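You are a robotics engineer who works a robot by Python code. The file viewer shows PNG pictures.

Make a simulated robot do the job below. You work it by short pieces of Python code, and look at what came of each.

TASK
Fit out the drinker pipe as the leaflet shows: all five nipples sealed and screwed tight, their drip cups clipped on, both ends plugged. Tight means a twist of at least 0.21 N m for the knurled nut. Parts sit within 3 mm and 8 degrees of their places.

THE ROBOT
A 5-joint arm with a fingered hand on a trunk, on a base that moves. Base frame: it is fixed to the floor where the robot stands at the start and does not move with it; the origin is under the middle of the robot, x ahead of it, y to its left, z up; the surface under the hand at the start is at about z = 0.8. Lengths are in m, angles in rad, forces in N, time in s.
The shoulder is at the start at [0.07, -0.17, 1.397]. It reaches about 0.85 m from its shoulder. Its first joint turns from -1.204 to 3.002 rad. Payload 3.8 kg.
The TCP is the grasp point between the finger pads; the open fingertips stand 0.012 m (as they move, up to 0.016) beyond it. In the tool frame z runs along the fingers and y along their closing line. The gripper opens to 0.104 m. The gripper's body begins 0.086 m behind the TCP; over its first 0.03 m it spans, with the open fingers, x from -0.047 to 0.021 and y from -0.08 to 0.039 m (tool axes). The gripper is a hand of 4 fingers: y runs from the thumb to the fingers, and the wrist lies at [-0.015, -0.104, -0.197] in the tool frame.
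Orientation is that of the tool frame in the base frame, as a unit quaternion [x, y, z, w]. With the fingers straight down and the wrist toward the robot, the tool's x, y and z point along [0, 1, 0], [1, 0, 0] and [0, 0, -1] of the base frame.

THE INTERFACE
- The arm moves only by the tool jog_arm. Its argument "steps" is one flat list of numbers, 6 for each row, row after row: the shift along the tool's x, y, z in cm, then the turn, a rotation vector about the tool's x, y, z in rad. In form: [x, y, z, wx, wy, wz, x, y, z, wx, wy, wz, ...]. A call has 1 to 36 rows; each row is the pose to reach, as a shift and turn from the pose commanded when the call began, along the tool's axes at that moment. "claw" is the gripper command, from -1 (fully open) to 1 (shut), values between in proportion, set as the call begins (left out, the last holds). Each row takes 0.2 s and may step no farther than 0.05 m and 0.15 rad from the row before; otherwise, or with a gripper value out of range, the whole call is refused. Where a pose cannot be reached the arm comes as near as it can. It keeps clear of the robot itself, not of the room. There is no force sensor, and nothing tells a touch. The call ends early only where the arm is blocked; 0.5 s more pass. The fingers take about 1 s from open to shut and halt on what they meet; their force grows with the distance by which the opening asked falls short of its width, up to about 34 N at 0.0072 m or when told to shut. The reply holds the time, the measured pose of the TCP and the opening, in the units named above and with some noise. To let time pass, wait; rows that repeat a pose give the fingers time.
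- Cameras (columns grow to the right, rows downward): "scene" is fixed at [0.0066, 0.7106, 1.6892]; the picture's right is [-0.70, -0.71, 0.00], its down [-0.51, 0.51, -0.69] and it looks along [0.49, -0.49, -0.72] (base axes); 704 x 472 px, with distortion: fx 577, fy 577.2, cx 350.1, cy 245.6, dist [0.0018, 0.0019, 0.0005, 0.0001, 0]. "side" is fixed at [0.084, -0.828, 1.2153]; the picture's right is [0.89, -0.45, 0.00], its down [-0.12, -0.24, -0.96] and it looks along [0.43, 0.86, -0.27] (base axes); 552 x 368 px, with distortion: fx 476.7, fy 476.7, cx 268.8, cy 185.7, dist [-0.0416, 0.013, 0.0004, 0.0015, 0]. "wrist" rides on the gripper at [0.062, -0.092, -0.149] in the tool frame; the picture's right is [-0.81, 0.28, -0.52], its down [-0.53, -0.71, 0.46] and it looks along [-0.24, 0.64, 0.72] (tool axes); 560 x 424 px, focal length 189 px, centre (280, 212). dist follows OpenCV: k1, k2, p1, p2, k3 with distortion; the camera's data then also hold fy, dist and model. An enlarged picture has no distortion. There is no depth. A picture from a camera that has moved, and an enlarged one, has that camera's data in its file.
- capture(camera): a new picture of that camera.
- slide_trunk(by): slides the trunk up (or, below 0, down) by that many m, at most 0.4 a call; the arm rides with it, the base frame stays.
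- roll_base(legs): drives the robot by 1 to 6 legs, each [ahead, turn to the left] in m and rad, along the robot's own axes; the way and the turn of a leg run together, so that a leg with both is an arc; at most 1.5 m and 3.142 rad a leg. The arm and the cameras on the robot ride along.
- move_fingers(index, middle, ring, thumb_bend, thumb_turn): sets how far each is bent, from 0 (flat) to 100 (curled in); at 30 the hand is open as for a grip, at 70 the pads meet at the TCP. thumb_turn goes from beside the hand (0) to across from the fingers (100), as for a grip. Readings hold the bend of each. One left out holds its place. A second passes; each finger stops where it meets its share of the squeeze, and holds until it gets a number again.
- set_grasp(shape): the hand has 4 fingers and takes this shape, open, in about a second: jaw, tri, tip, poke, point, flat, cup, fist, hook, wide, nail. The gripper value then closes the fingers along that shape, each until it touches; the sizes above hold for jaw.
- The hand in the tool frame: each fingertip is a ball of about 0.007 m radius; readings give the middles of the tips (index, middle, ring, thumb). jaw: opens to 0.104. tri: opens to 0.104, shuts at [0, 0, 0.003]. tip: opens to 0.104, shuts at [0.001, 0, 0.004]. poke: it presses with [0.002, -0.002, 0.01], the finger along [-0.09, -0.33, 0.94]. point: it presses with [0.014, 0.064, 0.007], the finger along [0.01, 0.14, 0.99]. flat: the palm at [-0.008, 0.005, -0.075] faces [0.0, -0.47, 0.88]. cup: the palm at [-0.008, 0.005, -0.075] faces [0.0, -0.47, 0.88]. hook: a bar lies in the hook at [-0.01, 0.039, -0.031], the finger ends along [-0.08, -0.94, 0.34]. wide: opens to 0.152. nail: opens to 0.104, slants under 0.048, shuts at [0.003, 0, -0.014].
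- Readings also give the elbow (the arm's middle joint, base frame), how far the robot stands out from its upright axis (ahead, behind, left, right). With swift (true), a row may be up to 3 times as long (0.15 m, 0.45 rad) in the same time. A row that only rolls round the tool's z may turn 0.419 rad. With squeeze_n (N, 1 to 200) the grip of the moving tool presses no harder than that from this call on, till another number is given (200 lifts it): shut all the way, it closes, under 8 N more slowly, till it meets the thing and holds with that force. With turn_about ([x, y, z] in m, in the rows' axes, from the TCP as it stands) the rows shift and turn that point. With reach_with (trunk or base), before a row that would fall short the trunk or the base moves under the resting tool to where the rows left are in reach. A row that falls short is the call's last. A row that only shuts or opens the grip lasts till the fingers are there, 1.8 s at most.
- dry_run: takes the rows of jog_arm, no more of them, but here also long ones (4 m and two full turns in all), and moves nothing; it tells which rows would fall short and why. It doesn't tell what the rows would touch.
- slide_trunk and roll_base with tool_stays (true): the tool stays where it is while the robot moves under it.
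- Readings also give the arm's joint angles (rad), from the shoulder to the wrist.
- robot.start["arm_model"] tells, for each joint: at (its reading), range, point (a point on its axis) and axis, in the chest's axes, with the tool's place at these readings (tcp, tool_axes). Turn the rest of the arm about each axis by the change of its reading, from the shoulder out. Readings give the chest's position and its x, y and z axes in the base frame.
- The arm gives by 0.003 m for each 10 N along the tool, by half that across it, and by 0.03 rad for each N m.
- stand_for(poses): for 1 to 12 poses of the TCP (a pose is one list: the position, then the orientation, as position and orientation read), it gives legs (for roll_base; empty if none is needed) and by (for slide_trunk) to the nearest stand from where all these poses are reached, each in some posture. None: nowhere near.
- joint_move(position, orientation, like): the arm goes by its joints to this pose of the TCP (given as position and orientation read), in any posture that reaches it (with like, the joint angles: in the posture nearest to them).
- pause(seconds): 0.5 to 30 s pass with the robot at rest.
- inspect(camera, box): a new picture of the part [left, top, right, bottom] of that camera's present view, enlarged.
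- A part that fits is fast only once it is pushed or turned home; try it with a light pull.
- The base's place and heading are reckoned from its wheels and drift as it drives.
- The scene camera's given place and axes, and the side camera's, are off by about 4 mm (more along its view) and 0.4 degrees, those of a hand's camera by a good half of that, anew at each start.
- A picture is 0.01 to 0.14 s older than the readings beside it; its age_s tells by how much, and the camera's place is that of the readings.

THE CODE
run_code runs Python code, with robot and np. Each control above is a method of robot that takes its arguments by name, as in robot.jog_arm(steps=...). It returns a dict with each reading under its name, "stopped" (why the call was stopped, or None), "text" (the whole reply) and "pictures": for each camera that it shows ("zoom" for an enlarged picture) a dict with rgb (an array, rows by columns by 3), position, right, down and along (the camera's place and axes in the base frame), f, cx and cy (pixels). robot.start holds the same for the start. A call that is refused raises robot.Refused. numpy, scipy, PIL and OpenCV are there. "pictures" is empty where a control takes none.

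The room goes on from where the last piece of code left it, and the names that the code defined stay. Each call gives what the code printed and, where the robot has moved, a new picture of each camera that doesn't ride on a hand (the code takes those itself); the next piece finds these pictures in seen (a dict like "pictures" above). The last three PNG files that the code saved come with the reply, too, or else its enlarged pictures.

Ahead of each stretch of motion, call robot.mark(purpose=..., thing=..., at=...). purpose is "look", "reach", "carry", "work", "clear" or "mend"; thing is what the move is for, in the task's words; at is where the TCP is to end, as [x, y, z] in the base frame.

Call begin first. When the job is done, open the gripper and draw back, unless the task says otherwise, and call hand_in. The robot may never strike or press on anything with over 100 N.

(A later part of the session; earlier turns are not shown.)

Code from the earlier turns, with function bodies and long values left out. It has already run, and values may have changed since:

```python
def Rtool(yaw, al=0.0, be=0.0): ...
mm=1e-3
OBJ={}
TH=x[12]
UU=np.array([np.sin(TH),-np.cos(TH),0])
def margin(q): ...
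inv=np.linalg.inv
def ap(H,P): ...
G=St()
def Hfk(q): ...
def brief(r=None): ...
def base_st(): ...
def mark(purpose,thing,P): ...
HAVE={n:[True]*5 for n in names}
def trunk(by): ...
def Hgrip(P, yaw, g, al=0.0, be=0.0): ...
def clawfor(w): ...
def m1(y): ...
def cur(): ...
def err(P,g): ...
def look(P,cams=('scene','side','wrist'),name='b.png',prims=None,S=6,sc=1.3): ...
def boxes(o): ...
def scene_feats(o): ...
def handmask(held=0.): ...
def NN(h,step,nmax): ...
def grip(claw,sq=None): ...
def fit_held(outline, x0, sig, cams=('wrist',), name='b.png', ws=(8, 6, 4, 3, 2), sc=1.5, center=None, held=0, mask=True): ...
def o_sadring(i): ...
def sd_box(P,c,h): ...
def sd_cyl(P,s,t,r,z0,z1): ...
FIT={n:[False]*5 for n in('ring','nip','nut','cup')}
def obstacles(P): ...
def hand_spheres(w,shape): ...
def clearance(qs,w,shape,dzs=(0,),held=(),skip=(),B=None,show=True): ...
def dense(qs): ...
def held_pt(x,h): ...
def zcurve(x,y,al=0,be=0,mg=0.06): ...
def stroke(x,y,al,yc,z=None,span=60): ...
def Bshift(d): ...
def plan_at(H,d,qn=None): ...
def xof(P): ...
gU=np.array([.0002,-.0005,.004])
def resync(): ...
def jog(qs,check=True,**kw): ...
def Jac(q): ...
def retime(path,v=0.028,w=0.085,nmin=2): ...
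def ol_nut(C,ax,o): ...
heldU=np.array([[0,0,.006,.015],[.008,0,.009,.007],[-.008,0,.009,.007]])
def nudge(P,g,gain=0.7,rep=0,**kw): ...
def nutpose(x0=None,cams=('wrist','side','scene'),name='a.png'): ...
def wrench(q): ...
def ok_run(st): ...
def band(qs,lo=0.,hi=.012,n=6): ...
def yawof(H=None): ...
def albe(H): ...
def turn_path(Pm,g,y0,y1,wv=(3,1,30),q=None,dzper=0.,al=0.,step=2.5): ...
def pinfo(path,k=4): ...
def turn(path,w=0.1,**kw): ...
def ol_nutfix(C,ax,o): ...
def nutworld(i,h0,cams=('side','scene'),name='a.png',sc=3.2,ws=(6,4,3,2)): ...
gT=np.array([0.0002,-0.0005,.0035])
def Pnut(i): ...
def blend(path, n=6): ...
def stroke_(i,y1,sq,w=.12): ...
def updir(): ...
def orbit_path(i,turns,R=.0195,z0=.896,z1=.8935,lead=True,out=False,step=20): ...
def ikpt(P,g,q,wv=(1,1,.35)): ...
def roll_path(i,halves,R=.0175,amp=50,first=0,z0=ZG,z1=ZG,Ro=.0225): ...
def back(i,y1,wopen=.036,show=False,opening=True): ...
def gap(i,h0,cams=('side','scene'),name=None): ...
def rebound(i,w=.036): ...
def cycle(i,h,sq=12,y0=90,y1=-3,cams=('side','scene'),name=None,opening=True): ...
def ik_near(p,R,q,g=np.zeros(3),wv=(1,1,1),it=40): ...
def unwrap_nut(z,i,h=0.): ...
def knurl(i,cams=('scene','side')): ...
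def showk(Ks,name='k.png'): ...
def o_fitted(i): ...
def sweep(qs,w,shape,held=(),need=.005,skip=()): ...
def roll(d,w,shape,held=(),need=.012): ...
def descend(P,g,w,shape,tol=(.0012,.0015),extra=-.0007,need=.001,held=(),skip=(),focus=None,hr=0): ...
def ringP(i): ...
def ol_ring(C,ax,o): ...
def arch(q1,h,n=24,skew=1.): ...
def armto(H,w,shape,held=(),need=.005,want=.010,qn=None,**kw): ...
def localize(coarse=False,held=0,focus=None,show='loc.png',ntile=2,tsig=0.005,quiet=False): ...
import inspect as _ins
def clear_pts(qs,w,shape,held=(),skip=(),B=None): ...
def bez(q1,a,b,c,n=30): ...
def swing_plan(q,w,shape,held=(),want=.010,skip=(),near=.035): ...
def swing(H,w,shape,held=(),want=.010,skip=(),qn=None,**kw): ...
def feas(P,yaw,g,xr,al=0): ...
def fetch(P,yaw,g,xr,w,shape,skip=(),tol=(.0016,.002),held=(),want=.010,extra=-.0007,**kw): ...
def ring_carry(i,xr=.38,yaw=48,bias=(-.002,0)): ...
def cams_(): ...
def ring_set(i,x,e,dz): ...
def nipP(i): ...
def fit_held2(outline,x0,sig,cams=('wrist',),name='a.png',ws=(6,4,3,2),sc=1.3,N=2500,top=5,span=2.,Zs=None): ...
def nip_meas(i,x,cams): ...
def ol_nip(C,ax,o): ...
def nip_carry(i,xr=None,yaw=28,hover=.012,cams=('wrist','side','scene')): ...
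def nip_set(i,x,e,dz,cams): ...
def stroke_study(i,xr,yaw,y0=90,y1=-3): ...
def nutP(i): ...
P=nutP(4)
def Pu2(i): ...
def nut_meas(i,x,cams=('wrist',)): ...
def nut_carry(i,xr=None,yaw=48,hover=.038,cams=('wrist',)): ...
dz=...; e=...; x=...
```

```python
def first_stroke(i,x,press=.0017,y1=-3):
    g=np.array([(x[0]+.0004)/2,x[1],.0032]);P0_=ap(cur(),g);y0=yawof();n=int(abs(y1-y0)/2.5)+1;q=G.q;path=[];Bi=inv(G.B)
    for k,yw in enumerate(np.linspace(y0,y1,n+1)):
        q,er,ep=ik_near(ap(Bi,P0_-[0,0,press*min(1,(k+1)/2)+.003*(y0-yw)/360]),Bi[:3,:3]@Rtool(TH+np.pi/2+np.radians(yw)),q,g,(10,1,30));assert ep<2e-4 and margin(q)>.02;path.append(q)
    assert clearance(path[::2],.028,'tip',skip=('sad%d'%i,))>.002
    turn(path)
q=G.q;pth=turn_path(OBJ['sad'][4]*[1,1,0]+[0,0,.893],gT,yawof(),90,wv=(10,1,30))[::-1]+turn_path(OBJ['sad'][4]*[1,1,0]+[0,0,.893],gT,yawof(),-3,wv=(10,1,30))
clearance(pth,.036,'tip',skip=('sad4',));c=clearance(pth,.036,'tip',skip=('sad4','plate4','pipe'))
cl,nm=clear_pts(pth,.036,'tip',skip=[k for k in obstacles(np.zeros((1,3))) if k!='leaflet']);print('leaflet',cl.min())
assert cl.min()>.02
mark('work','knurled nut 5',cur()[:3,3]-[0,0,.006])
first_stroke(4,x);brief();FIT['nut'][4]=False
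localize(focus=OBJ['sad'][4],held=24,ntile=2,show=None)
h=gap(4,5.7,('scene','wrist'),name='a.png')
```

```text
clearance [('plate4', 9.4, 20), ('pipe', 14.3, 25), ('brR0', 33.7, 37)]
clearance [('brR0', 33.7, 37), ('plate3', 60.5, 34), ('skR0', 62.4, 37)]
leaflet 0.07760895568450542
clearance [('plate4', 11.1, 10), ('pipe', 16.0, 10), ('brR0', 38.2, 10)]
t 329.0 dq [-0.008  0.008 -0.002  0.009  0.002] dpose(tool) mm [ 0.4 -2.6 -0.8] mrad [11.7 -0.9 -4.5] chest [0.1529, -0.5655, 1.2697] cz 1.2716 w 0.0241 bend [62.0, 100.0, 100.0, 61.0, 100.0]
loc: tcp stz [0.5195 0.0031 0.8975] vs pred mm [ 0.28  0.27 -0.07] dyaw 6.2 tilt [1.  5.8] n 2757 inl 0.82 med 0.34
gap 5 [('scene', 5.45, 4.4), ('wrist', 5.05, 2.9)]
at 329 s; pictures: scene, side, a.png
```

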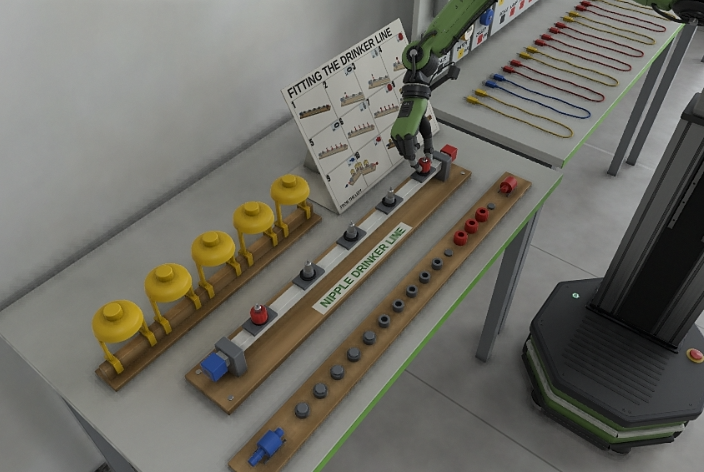

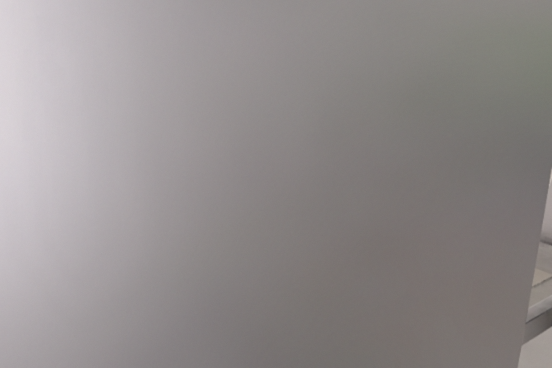

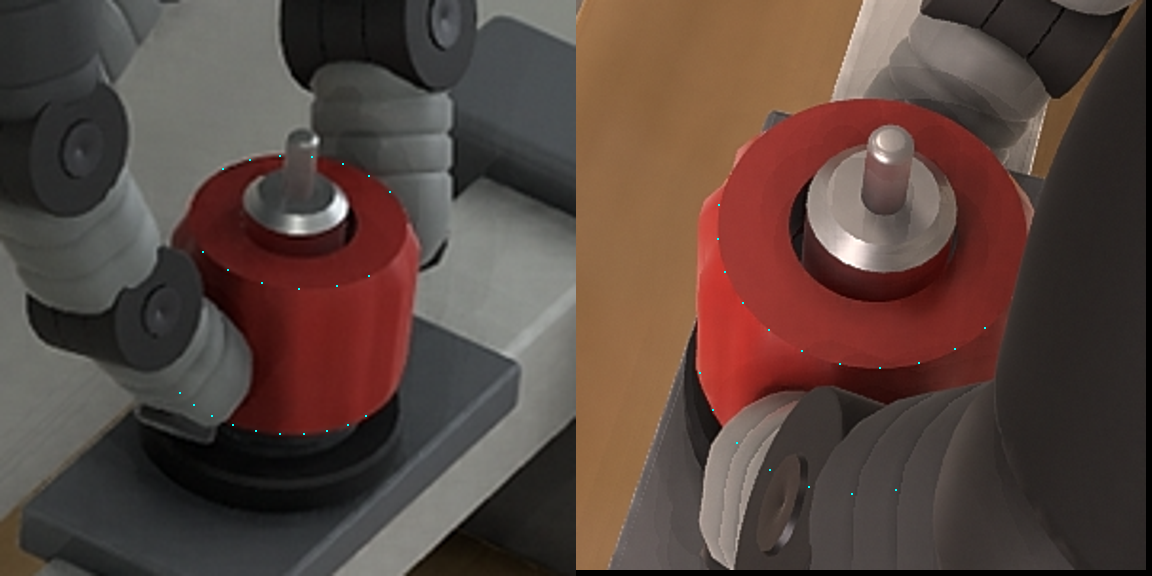

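```python
ZG=.8938
pth=turn_path(Pnut(4),gT,yawof(),-11,wv=(10,1,30));clearance(pth,.036,'tip',skip=('sad4',));print(albe(G.B@Hfk(pth[-1])))
h=5.5
for k in range(2): h=cycle(4,h,sq=12,y0=89,y1=-9,cams=('scene',),name='a.png')
```

```text
clearance [('plate4', 10.4, 0), ('pipe', 15.2, 0), ('brR0', 33.7, 3)]
[33.9558  0.1232]
t 339.1 err [ 0.  -1.6 -0.4] w 0.0208 tips [-0.4 17.2  4.5] [  0.5 -18.9   3. ] gap 5 [('scene', 5.0, 4.3)]
t 348.6 err [ 0.4 -0.1 -0.2] w 0.0192 tips [ 0.4 17.2  4.5] [  1.1 -18.7   2.5] gap 5 [('scene', 4.5, 4.4)]
at 349 s; pictures: scene, side, a.png
```

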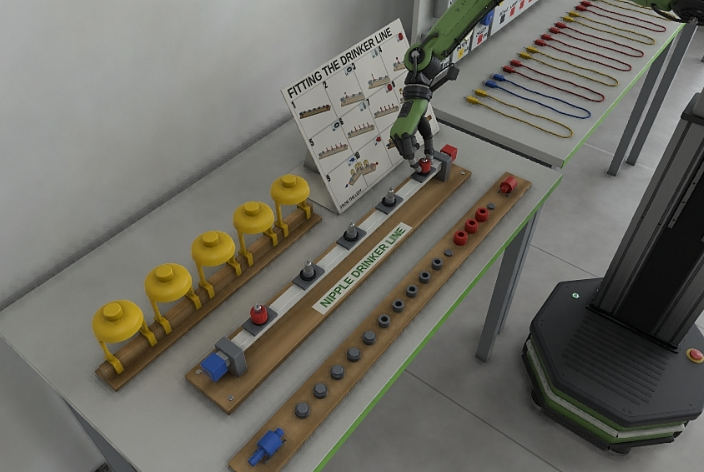

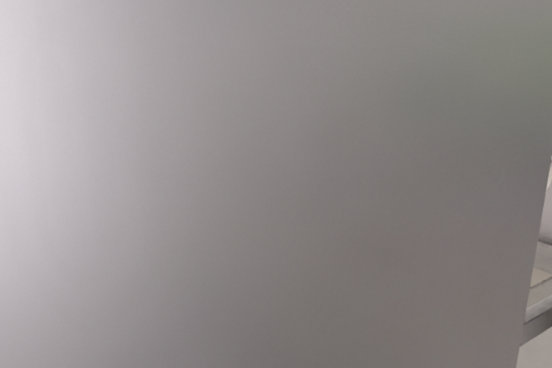

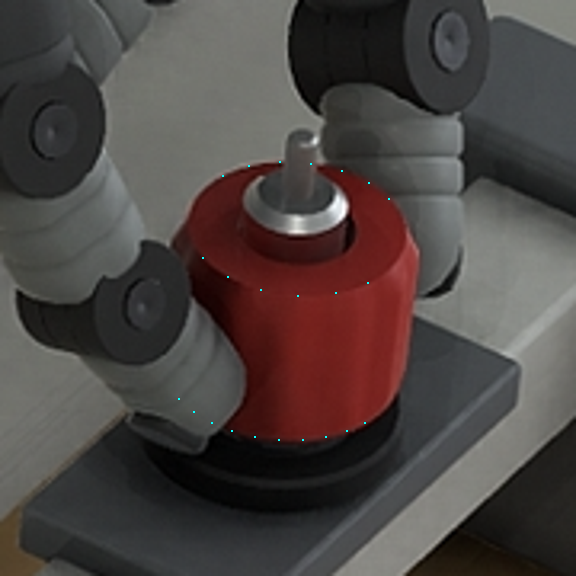

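```python
def run_down(i,h,cams,stop=.62,nmax=5,y0=89,y1=-9):
    global ZG
    for k in range(nmax):
        if h<stop: break
        ZG=.8930+.0008*min(1,max(0,h/3))
        h2=cycle(i,h,sq=12,y0=y0,y1=y1,cams=cams,name='a.png')
        if h2>h-.2: print('little way');return h2
        h=h2
    return h
h=run_down(4,h,('scene',),nmax=5)
```

```text
t 358.5 err [0.7 1.  0.3] w 0.0207 tips [-0.7 17.3  3.6] [  1.5 -17.3   2.3] gap 5 [('scene', 3.95, 4.6)]
t 368.2 err [-0.5 -0.3  0.4] w 0.0173 tips [-0.4 17.7  4.5] [  0.4 -17.7   2.7] gap 5 [('scene', 3.55, 4.5)]
t 378.3 err [ 0.2  0.1 -0.3] w 0.0207 tips [ 1.3 17.1  4.3] [  1.1 -19.3   3.2] gap 5 [('scene', 3.0, 4.6)]
t 388.0 err [-0.   0.6 -0.1] w 0.0213 tips [ 0.  16.7  4.1] [  0.3 -19.1   1.8] gap 5 [('scene', 2.45, 4.6)]
t 398.1 err [-0.5 -1.3  0.2] w 0.021 tips [ 1.2 16.5  3.9] [  2.  -19.5   3. ] gap 5 [('scene', 2.0, 4.6)]
at 398 s; pictures: scene, side, a.png
```

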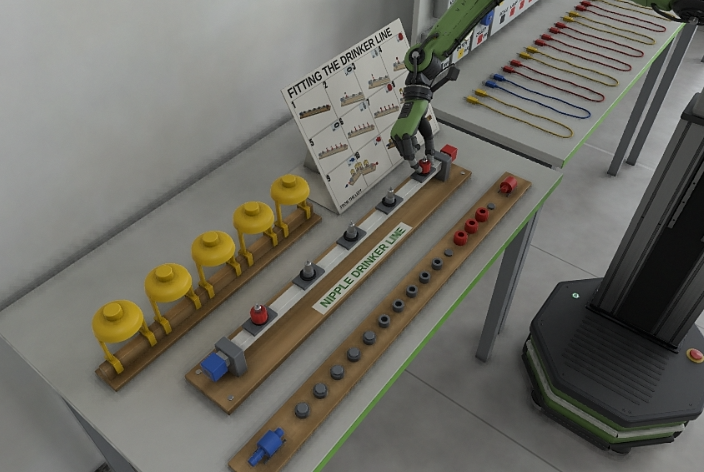

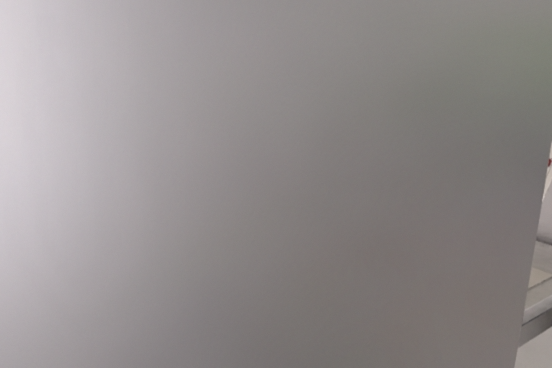

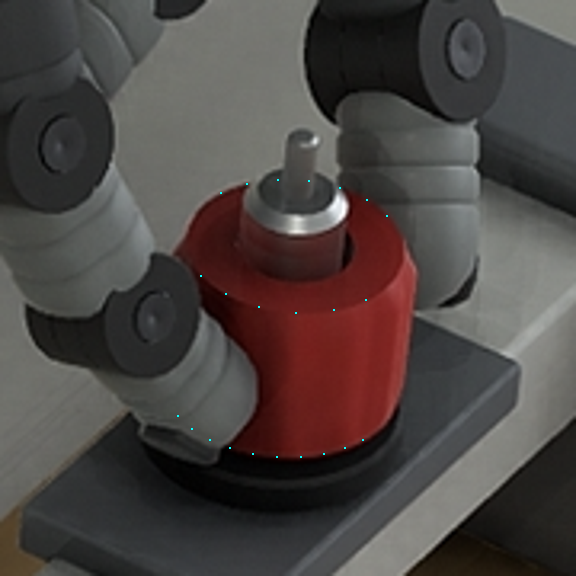

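```python
h=run_down(4,h,('scene',),nmax=3);print(base_st())
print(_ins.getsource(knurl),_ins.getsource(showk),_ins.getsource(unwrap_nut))
```

```text
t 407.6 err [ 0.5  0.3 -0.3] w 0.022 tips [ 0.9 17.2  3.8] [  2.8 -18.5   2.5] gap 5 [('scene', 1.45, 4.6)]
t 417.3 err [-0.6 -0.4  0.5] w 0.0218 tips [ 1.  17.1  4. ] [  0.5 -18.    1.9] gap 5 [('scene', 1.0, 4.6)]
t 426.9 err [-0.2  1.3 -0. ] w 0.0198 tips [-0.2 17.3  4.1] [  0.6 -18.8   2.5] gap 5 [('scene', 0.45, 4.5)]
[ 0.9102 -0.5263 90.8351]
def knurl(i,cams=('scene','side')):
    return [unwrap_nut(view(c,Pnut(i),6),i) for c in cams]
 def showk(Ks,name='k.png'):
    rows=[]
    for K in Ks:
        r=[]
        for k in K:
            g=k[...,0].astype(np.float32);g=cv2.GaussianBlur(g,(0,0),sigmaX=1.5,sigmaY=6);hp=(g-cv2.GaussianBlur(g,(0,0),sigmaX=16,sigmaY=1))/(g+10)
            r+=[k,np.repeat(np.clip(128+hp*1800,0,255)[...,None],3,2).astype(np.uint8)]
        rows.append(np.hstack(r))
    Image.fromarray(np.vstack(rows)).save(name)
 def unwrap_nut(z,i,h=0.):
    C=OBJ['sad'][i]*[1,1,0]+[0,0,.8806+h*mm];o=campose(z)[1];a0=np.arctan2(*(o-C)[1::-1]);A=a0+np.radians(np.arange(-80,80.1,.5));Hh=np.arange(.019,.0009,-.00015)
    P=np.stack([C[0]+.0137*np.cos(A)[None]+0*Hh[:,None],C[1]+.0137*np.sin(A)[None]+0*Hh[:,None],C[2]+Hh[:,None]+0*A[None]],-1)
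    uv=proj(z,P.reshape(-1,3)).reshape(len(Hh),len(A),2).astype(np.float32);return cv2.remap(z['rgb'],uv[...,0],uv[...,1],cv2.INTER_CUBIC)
at 427 s; pictures: scene, side, a.png
```

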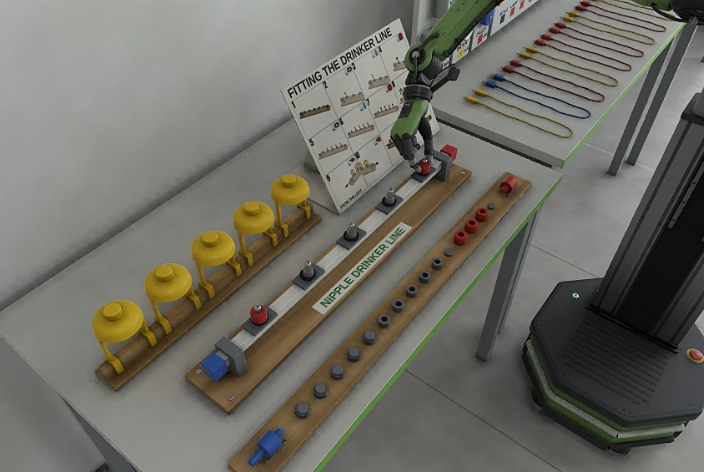

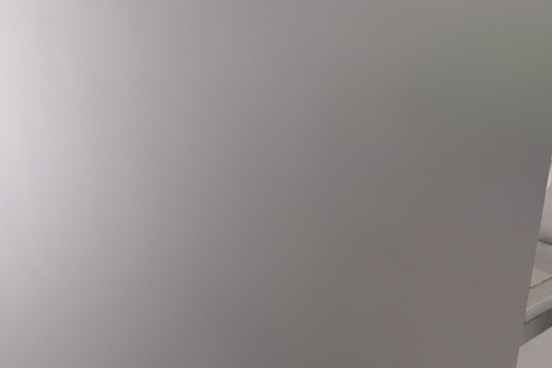

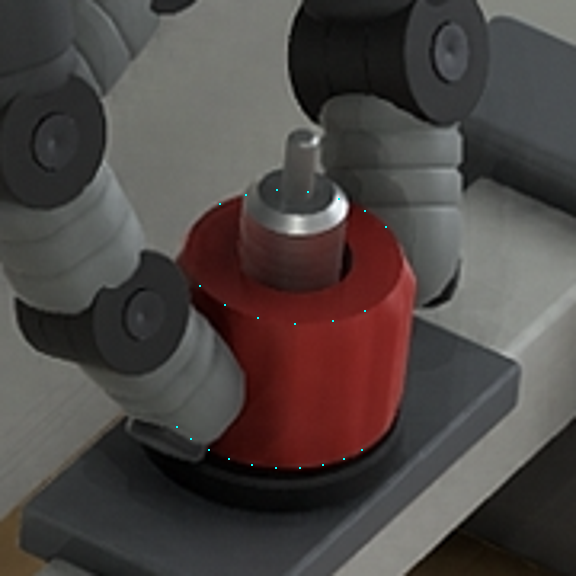

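```python
ZG=.893;h=cycle(4,h,sq=20,y0=89,y1=-9,cams=('scene',),name='a.png');K0=knurl(4,('scene',));brief()
```

```text
t 436.7 err [-0.3 -0.9 -0.1] w 0.0183 tips [ 0.1 16.2  3.5] [  0.  -18.1   2.9] gap 5 [('scene', 0.05, 4.5)]
t 436.7 dq [-0.005  0.001  0.     0.001 -0.006] dpose(tool) mm [-1.3 -2.5  1.2] mrad [ 7.  -1.5 -3.2] chest [0.1521, -0.5646, 1.2709] cz 1.2716 w 0.0183 bend [62.0, 100.0, 100.0, 62.0, 100.0]
at 437 s; pictures: scene, side, a.png
```

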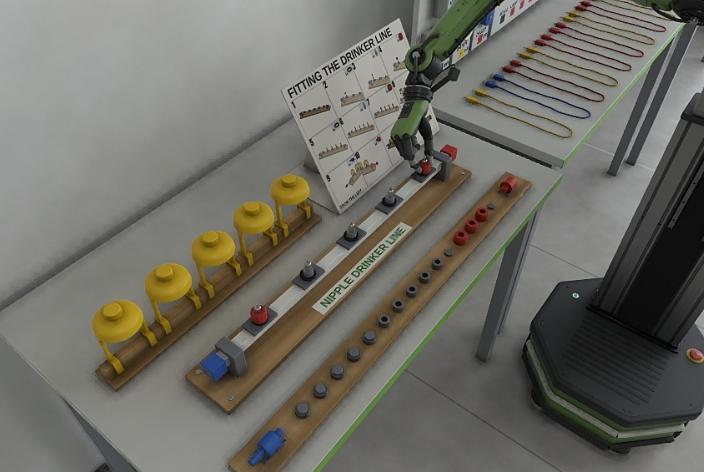

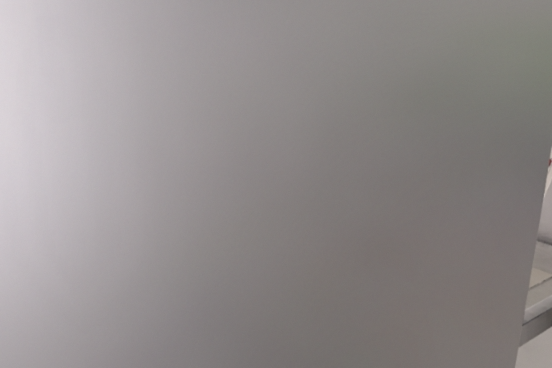

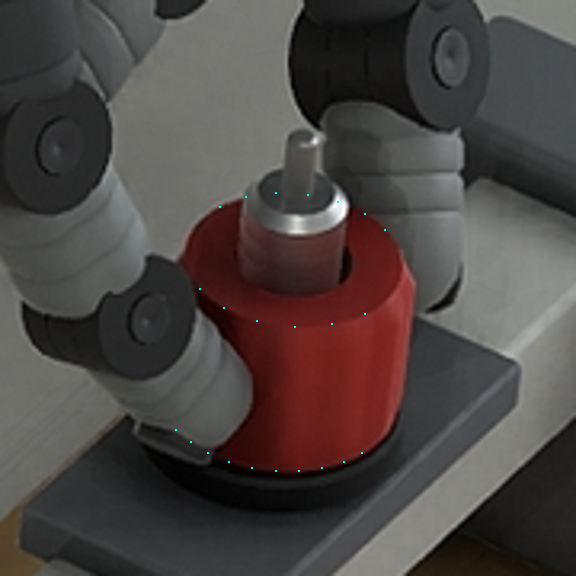

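```python
def tighten(i,y0=72,y1=22,sq=20):
    back(i,y0);localize(focus=OBJ['sad'][i],held=24,ntile=1,show=None,quiet=True);H=cur();e=H[:3,:3].T@(Pnut(i)-ap(H,gT));assert np.linalg.norm(e)<.003
    stroke_(i,y1,sq);ft=np.array(G.last['fingertips']);print('err',np.round(e/mm,1),'w',G.last['grip_width'],'tips',np.round(ft[0]/mm,1),np.round(ft[3]/mm,1))
    return rebound(i)
rv=tighten(4)
h=gap(4,0,('scene','wrist'),name='a.png');K1=knurl(4,('scene',));showk([K0,K1])
```

```text
err [1.  0.1 0.4] w 0.0197 tips [-0.5 17.   3.8] [  1.  -18.6   2.8]
grip t 445.9 w 0.0356 bend [55.0, 94.0, 95.0, 56.0, 100.0] tips [[-0.0001, 0.0263, 0.004], [-0.0096, -0.0032, -0.0478], [-0.0243, -0.008, -0.056], [-0.0003, -0.0254, 0.0033]]
rebound mrad about s,t,z [ 0.6 -2.7 -1.3] shift mm [-0.52  0.38  0.44] dq [ 0.     0.003 -0.002  0.     0.003]
gap 5 [('scene', -0.25, 3.1), ('wrist', -0.55, 4.0)]
at 446 s; pictures: scene, side, a.png, k.png
```

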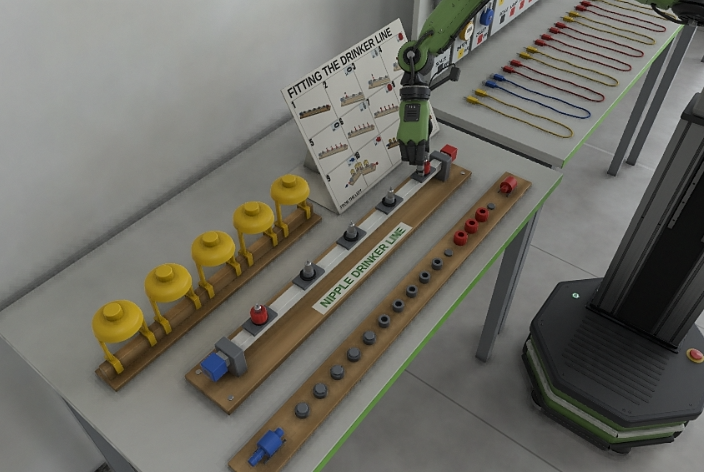

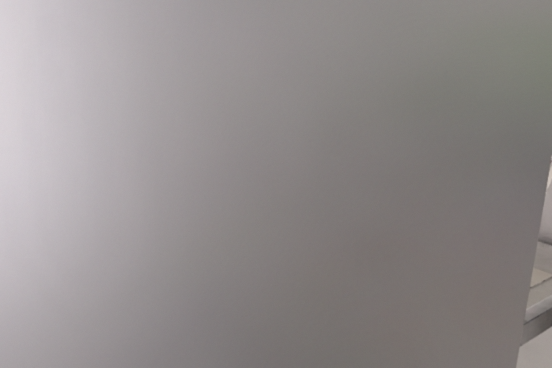

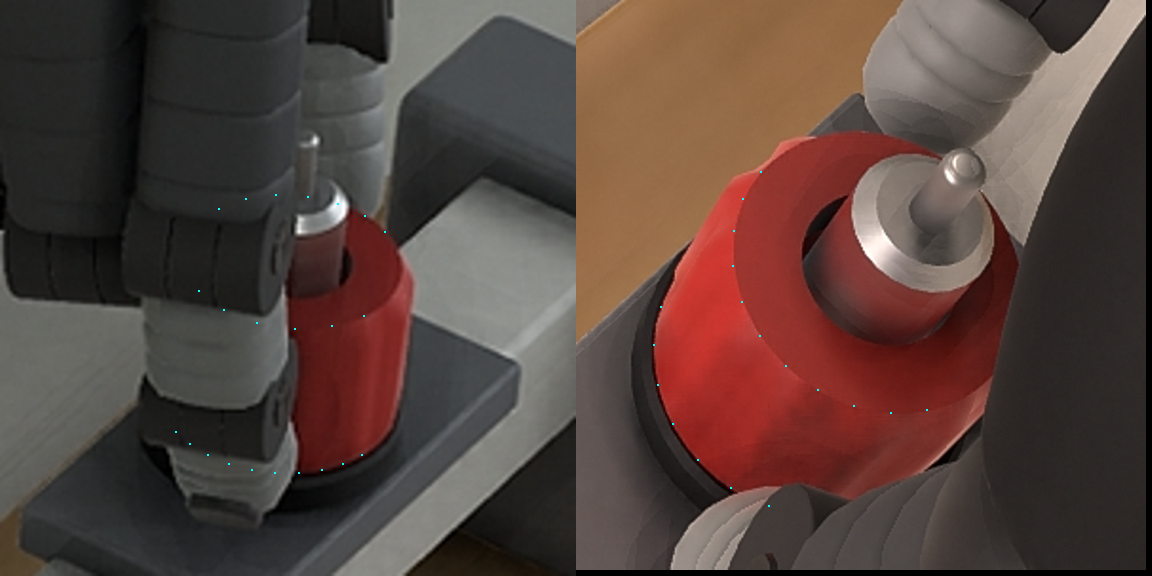

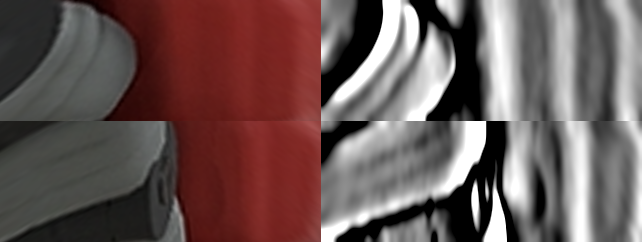

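```python
def tighten(i,y0=72,y1=22,sq=20,opening=True):
    back(i,y0,opening=opening);localize(focus=OBJ['sad'][i],held=24,ntile=1,show=None,quiet=True);H=cur();e=H[:3,:3].T@(Pnut(i)-ap(H,gT));assert np.linalg.norm(e)<.003
    stroke_(i,y1,sq);ft=np.array(G.last['fingertips']);print('err',np.round(e/mm,1),'w',G.last['grip_width'],'tips',np.round(ft[0]/mm,1),np.round(ft[3]/mm,1))
    return rebound(i)
rv=tighten(4,opening=False)
h=gap(4,0,('scene','wrist'),name='a.png');K2=knurl(4,('scene',));showk([K0,K1,K2])
```

```text
err [ 0.  -0.7  0.3] w 0.0182 tips [ 0.6 15.4  3.9] [ -8.1 -18.    1.2]
grip t 452.9 w 0.0373 bend [55.0, 94.0, 96.0, 55.0, 100.0] tips [[0.0003, 0.0256, 0.0035], [-0.0076, -0.004, -0.0471], [-0.0247, -0.0068, -0.0561], [-0.0012, -0.0258, 0.0024]]
rebound mrad about s,t,z [  2.    1.6 -12. ] shift mm [-0.45  3.08 -0.07] dq [ 0.001 -0.002 -0.004 -0.005  0.005]
gap 5 [('scene', -0.15, 3.0), ('wrist', -0.5, 3.9)]
at 453 s; pictures: scene, side, a.png, k.png
```

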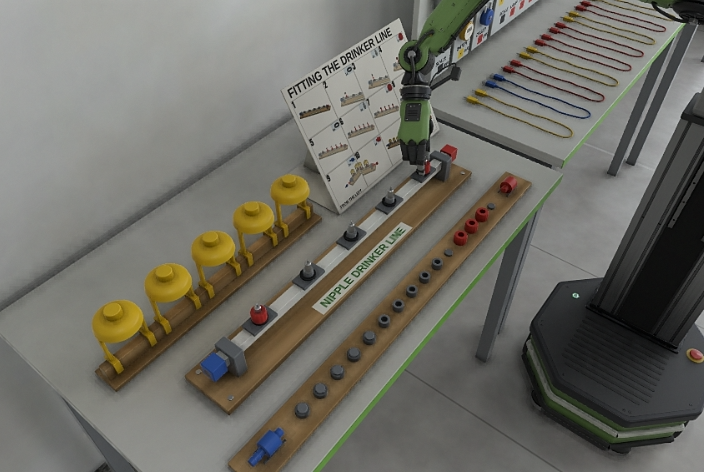

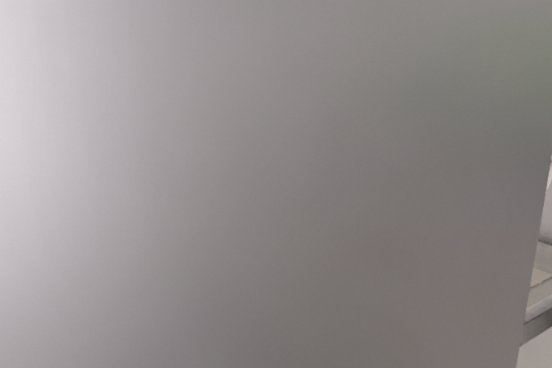

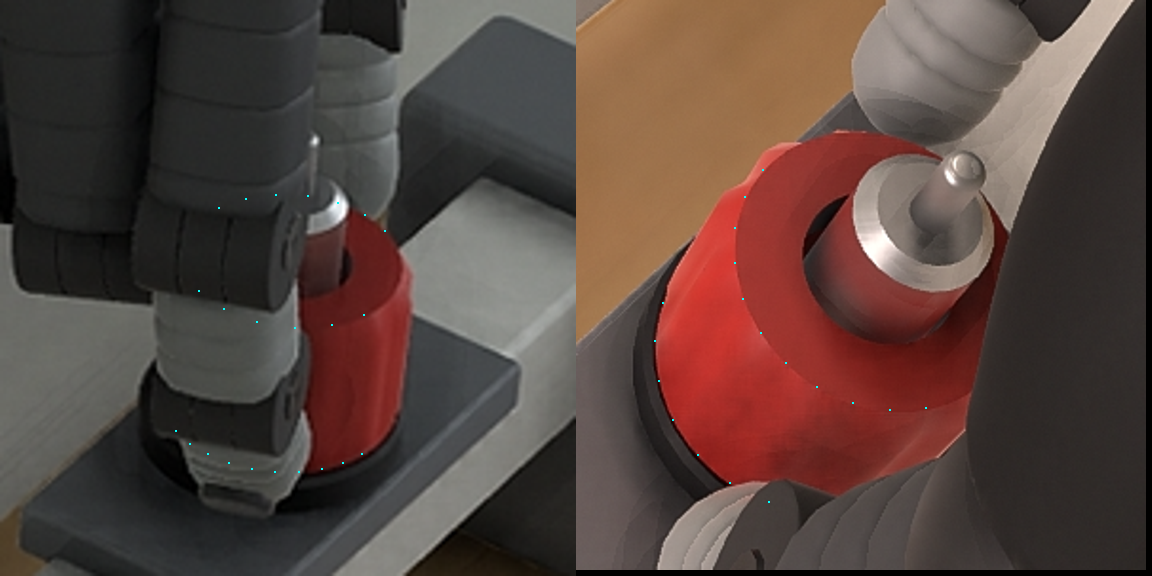

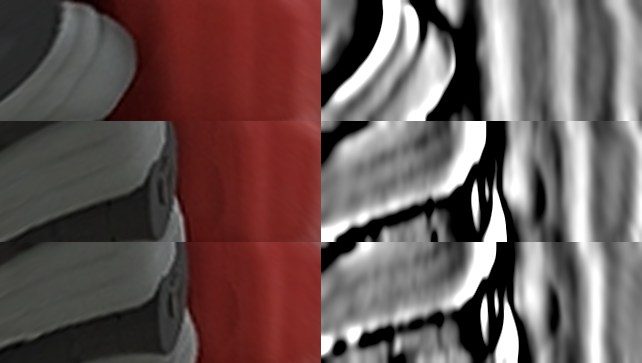

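```python
FIT['nut'][4]=True
P=nutP(3);mark('reach','knurled nut 4',P+[0,0,.004])
e,dz=fetch(P+.0008*UU,42,gU,xof(P),.038,'tip',skip=('nutT3',),tol=(.0009,.002),extra=-.0003,claw=clawfor(.039));brief()
look(P,('scene','wrist'),name='b.png');gap(4,0,('scene',),name='a.png')
```

```text
drive 0 dz -0.031
swing (0.08, 0.06, 0) rows 12 slack -0.2 clear 4.4 sad4 start 4.5 max tilt 13.9
loc: tcp stz [ 0.5343 -0.1498  0.8546] vs pred mm [-1.91  0.18 -0.89] dyaw 4.5 tilt [0.3 1.2] n 507 inl 0.82 med 0.37
target - grip: tool x,y mm [ 1.42 -1.31] dz mm -30.1
nudge dq [-0.002  -0.0045  0.0017 -0.0021 -0.0049] z moves mm -1.2
clearance [('tray0', 3.8, 0), ('nutT2', 9.0, 0), ('table', 13.8, 0)]
loc: tcp stz [ 0.5358 -0.1498  0.8253] vs pred mm [-0.13  0.12  1.15] dyaw 0.4 tilt [ 3.3 -0.1] n 344 inl 0.82 med 0.38
target - grip: tool x,y mm [ 0.39 -0.22] dz mm -0.8
t 457.3 dq [-0.006  0.002 -0.004  0.011 -0.009] dpose(tool) mm [ 0.3 -0.9  0.6] mrad [  3.3  -0.2 -13.9] chest [0.1533, -0.5655, 1.2414] cz 1.2424 w 0.0385 bend [55.0, 93.0, 95.0, 55.0, 100.0]
gap 5 [('scene', -0.3, 4.2)]
at 457 s; pictures: scene, side, b.png, a.png
```

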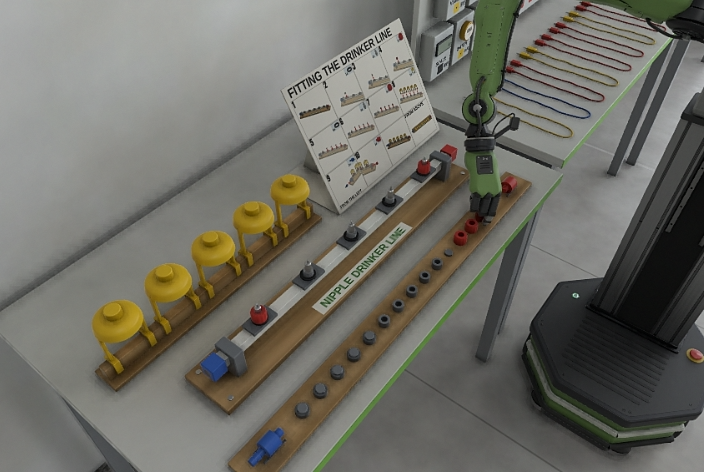

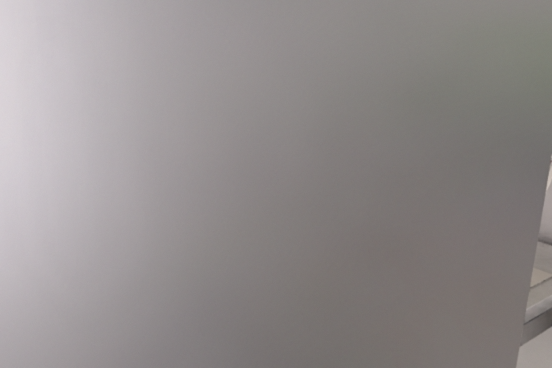

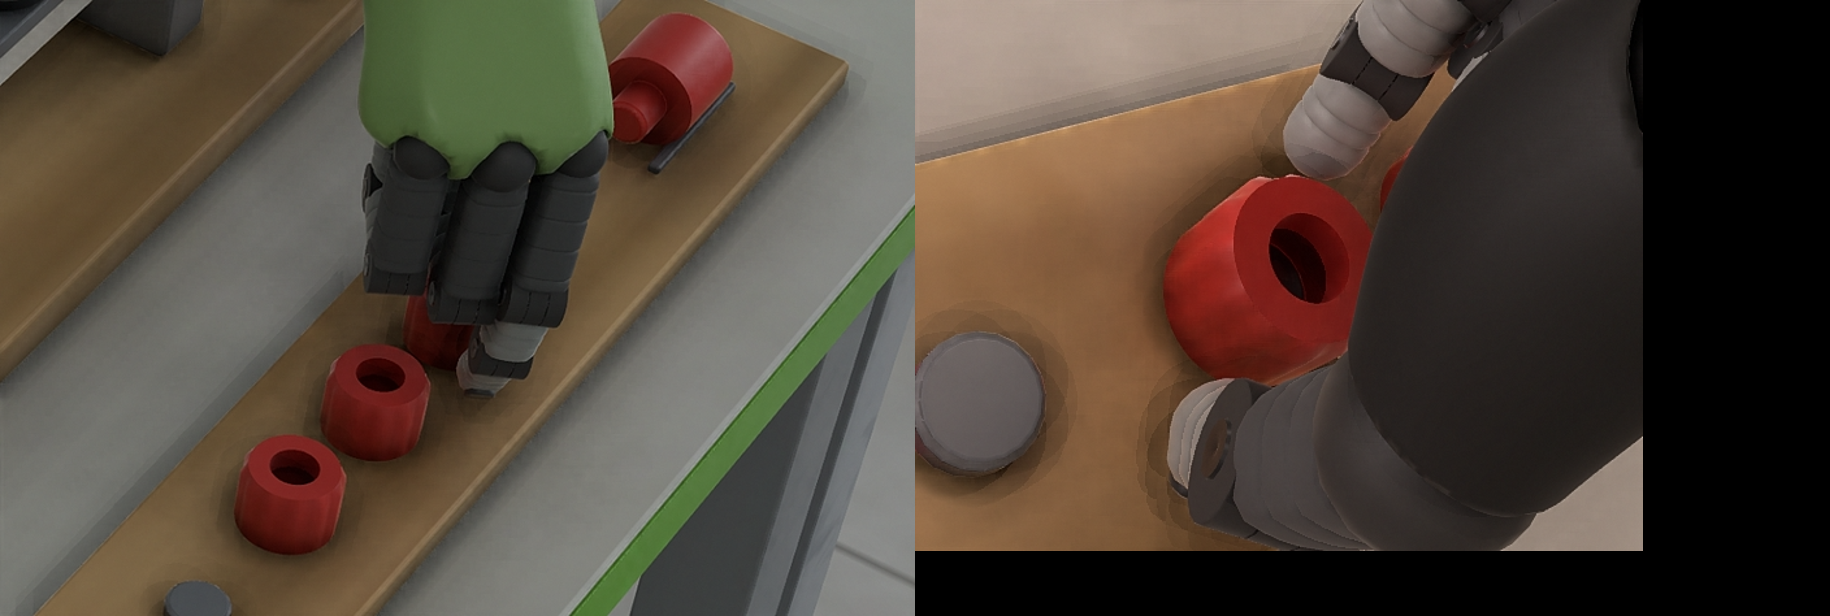

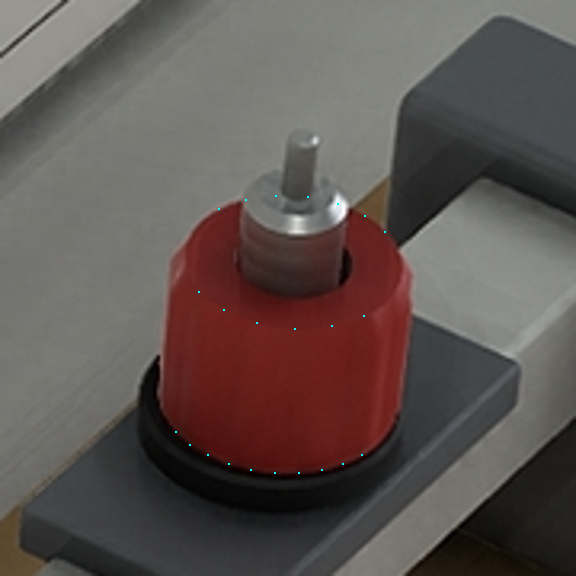

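```python
print(stroke_study(3,.41,48))
x,e,dz=nut_carry(3,xr=.41)
```

```text
('cz 1.248', [(np.float64(-27.0), (55.7, 0.3), 0.57), (np.float64(-7.0), (30.4, 0.1), 0.36), (np.float64(13.0), (16.6, -0.0), 0.27), (np.float64(33.0), (6.2, -0.0), 0.23), (np.float64(53.0), (-3.2, 0.0), 0.21), (np.float64(73.0), (-14.5, 0.2), 0.21), (np.float64(93.0), (-35.5, 2.6), 0.28), (np.float64(95.5), (-34.4, 3.9), 0.25)])
grip t 458.8 w 0.0261 bend [62.0, 97.0, 99.0, 59.0, 100.0] tips [[0.0011, 0.0175, 0.0036], [-0.0081, -0.0042, -0.0525], [-0.0249, -0.0069, -0.0606], [0.0003, -0.0214, 0.0022]]
drive 0.1037986459975006 dz 0.010710295490166184
base s,t,h [ 0.8076 -0.5214 91.3243] [0.1347, -0.4613, 1.721]
loc: tcp stz [ 0.4299 -0.1503  0.8843] vs pred mm [ 2.45  2.07 -3.09] dyaw -0.7 tilt [-0.7  3. ] n 526 inl 0.84 med 0.35
held: mm [ 0.52 -1.96  2.86] lean deg [-0.9  0.9] n 53/54 inl 0.91 sd [0.09 0.16 0.27 3.43 2.53]
swing (0, 0.02, 1) rows 8 slack 0.3 clear 10.3 sad3 start 34.3 max tilt 0.9
t 463.3 dq [-0.005  0.003 -0.002  0.006 -0.005] dpose(tool) mm [ 0.6 -0.9  1.7] mrad [ 5.   0.9 -7.3] chest [0.137, -0.4638, 1.3042] cz 1.3044 w 0.0251 bend [62.0, 100.0, 100.0, 60.0, 100.0]
loc: tcp stz [ 0.3925 -0.0013  0.9557] vs pred mm [ 4.21 -0.31  3.56] dyaw -4.4 tilt [-2.4  4.7] n 975 inl 0.87 med 0.29
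held: mm [ 0.64 -2.26  2.38] lean deg [-0.9  0.8] n 50/54 inl 0.82 sd [0.08 0.15 0.25 3.38 2.56]
target - grip: tool x,y mm [-3.51  2.86] dz mm -43.3
nut origin above the stub-top level by 51.3 mm
at 463 s; pictures: scene, side, b.png, a.png
```

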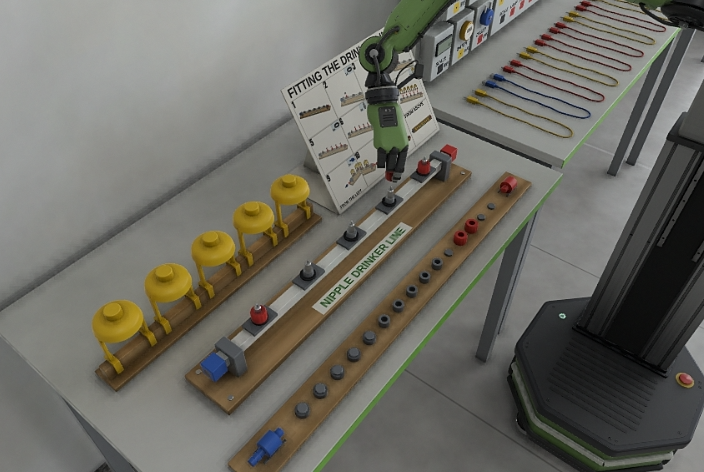

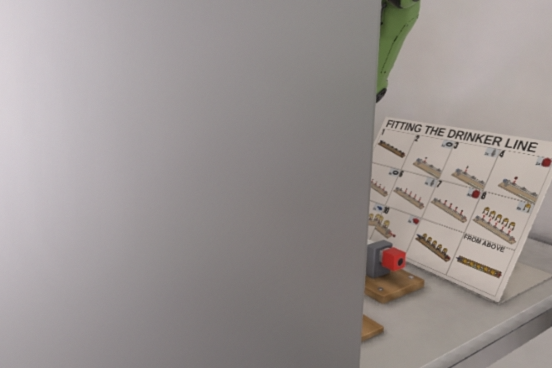

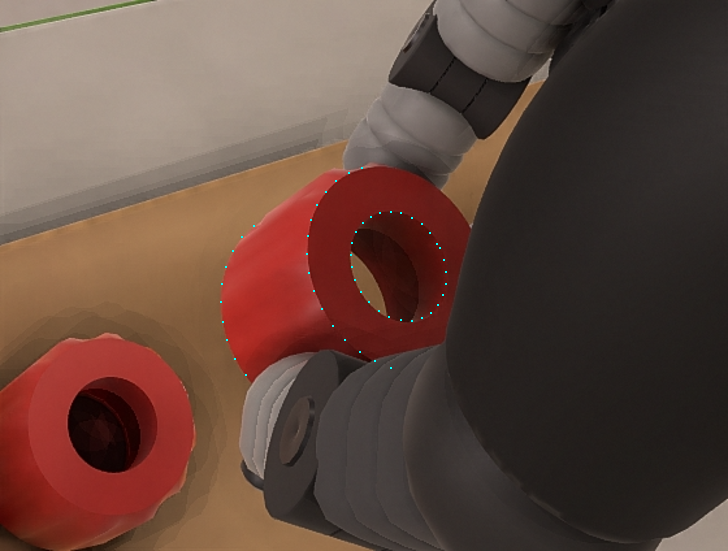

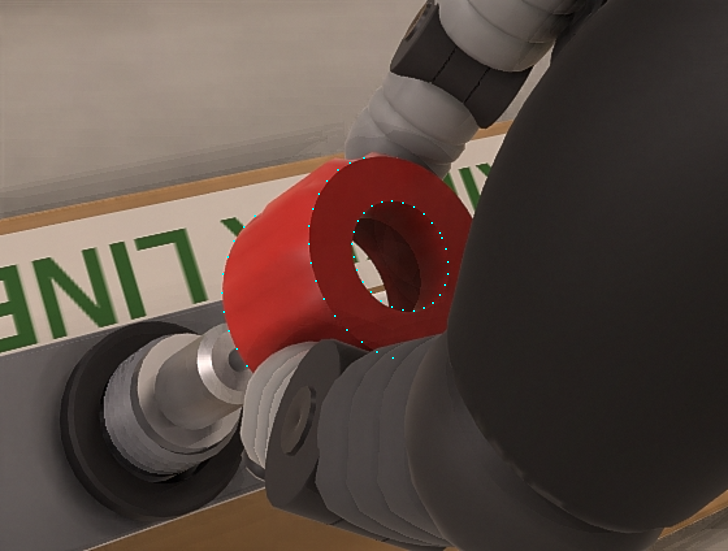

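```python
nudge(Pu2(3),held_pt(x,.004),gain=.87);x,e,dz=nut_meas(3,x)
if np.hypot(*e)<.0011:
    trunk(dz-.0047);brief();x,e,dz=nut_meas(3,x)
```

```text
nudge dq [ 0.0049  0.0091 -0.0061  0.0076  0.0102] z moves mm 4.7
loc: tcp stz [ 0.3894 -0.0014  0.9608] vs pred mm [ 0.79 -0.26  0.49] dyaw 1.4 tilt [-2.5  4.1] n 1030 inl 0.86 med 0.33
held: mm [ 0.72 -2.44  2.11] lean deg [-1.   0.8] n 49/54 inl 0.82 sd [0.08 0.15 0.24 3.58 2.44]
target - grip: tool x,y mm [-1.34  0.84] dz mm -48.7
nut origin above the stub-top level by 56.7 mm
at 464 s; pictures: scene, side, a.png
```

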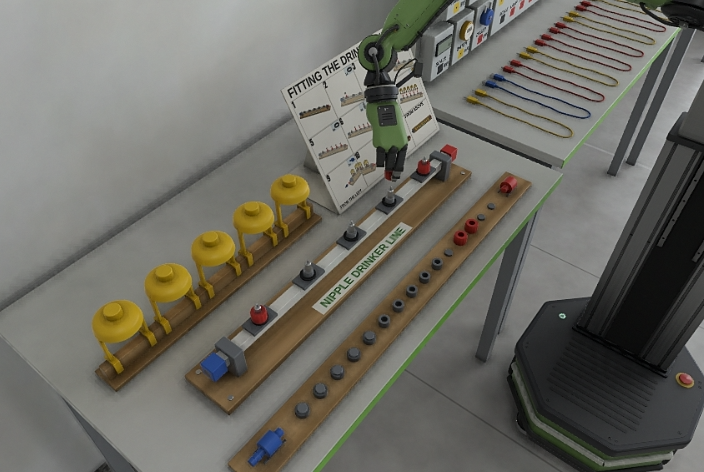

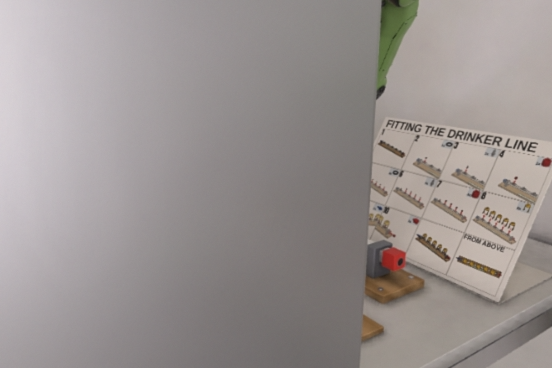

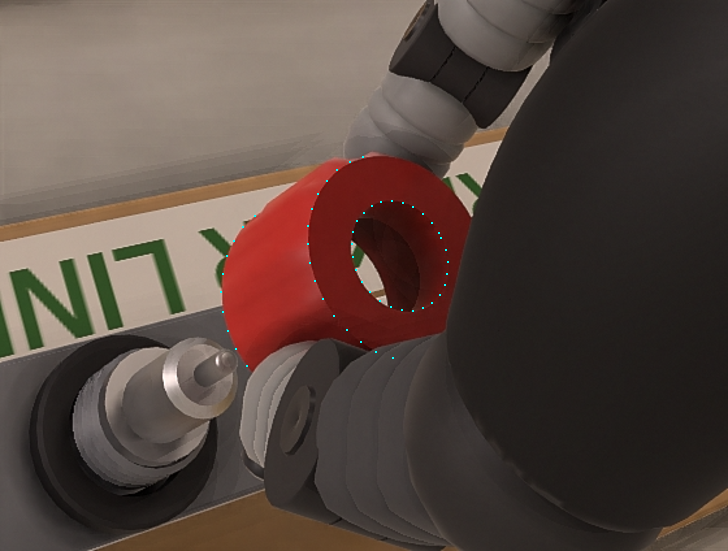

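```python
def nut_down(i,x,e,dz):
    if np.hypot(*e)>.0011:
        trunk(dz+.011);x,e,dz=nut_meas(i,x)
        if np.hypot(*e)>.001:
            nudge(Pu2(i),held_pt(x,.004),gain=.7);x,e,dz=nut_meas(i,x)
    assert np.hypot(*e)<.0012
    trunk(dz-.0047);brief();return nut_meas(i,x)
x,e,dz=nut_down(3,x,e,dz)
```

```text
loc: tcp stz [ 0.3894 -0.0014  0.9155] vs pred mm [0.   0.02 0.35] dyaw -2.1 tilt [-5.7  3.4] n 871 inl 0.88 med 0.29
held: mm [ 1.08 -2.45  1.71] lean deg [-0.5  0.9] n 52/54 inl 0.92 sd [0.07 0.14 0.22 3.37 2.41]
target - grip: tool x,y mm [-1.67  0.95] dz mm -3.8
nut origin above the stub-top level by 11.8 mm
nudge dq [ 0.0016  0.003  -0.003   0.0035  0.0034] z moves mm 1.7
loc: tcp stz [ 0.3876 -0.0007  0.9159] vs pred mm [-0.51  0.45 -1.31] dyaw 2.2 tilt [-1.6  5.1] n 872 inl 0.88 med 0.29
held: mm [ 1.12 -2.53  1.58] lean deg [-0.4  1. ] n 52/54 inl 0.88 sd [0.07 0.13 0.2  3.5  2.5 ]
target - grip: tool x,y mm [0.06 0.32] dz mm -4.3
nut origin above the stub-top level by 12.3 mm
t 466.6 dq [-0.007  0.005 -0.004  0.007 -0.005] dpose(tool) mm [ 1.1 -0.  -0.1] mrad [ 5.2  1.5 -7.4] chest [0.1388, -0.4641, 1.2414] cz 1.2417 w 0.0262 bend [62.0, 100.0, 100.0, 59.0, 100.0]
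loc: tcp stz [ 0.3881 -0.0008  0.9005] vs pred mm [ 0.51 -0.04  1.65] dyaw -1.0 tilt [-4.   4.8] n 836 inl 0.88 med 0.28
held: mm [ 1.48 -2.79  1.25] lean deg [-0.4  0.1] n 48/54 inl 0.79 sd [0.09 0.15 0.26 3.76 2.61]
target - grip: tool x,y mm [-0.57  0.92] dz mm 10.7
nut origin above the stub-top level by -2.7 mm
at 467 s; pictures: scene, side, a.png
```

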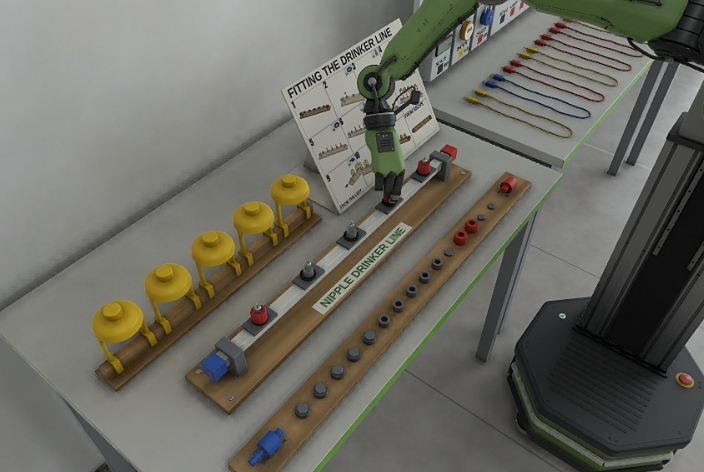

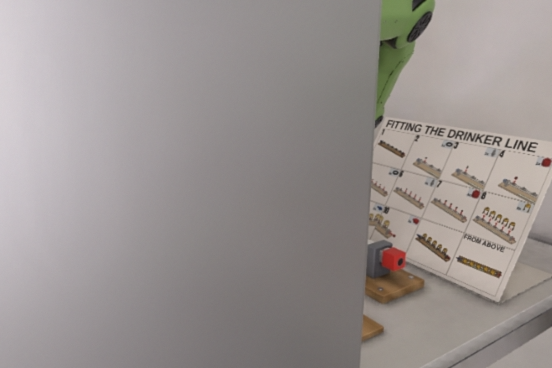

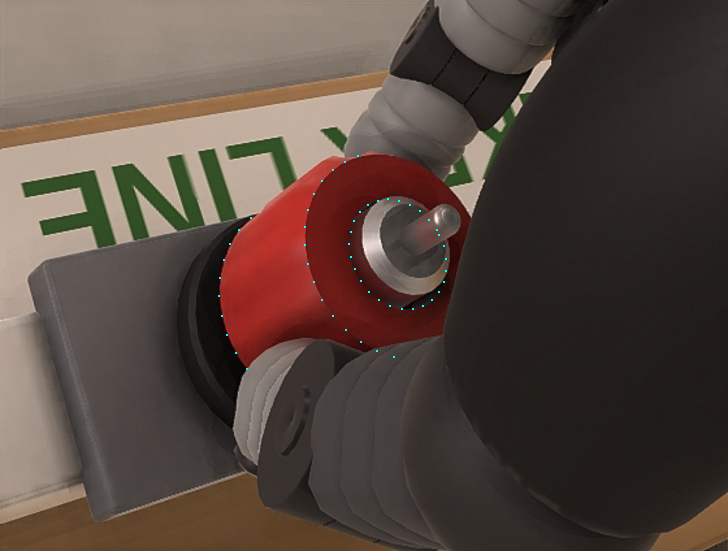

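```python
mark('work','knurled nut 4',cur()[:3,3]-[0,0,.006])
x[:2]=[.0011,-.0022];first_stroke(3,x,press=.0022,y1=-9)
localize(focus=OBJ['sad'][3],held=24,ntile=2,show=None)
h=gap(3,5.7,('scene',),name='b.png')
assert h<6.1
h=run_down(3,h,('scene',),nmax=2)
```

```text
clearance [('plate3', 10.7, 11), ('pipe', 15.6, 11), ('plate2', 62.5, 9)]
loc: tcp stz [0.3893 0.0033 0.8962] vs pred mm [ 1.05  0.26 -0.74] dyaw 2.1 tilt [-3.9  0.5] n 2145 inl 0.81 med 0.35
gap 4 [('scene', 5.45, 4.4)]
t 479.7 err [ 2.  -1.8 -0.5] w 0.0181 tips [ 0.1 16.   4.1] [  0.9 -19.5   3. ] gap 4 [('scene', 4.95, 4.3)]
t 489.6 err [-1.1 -0.7 -0.4] w 0.0194 tips [ 1.1 17.5  3.5] [  0.  -17.3   2.6] gap 4 [('scene', 4.4, 4.5)]
at 490 s; pictures: scene, side, b.png, a.png
```

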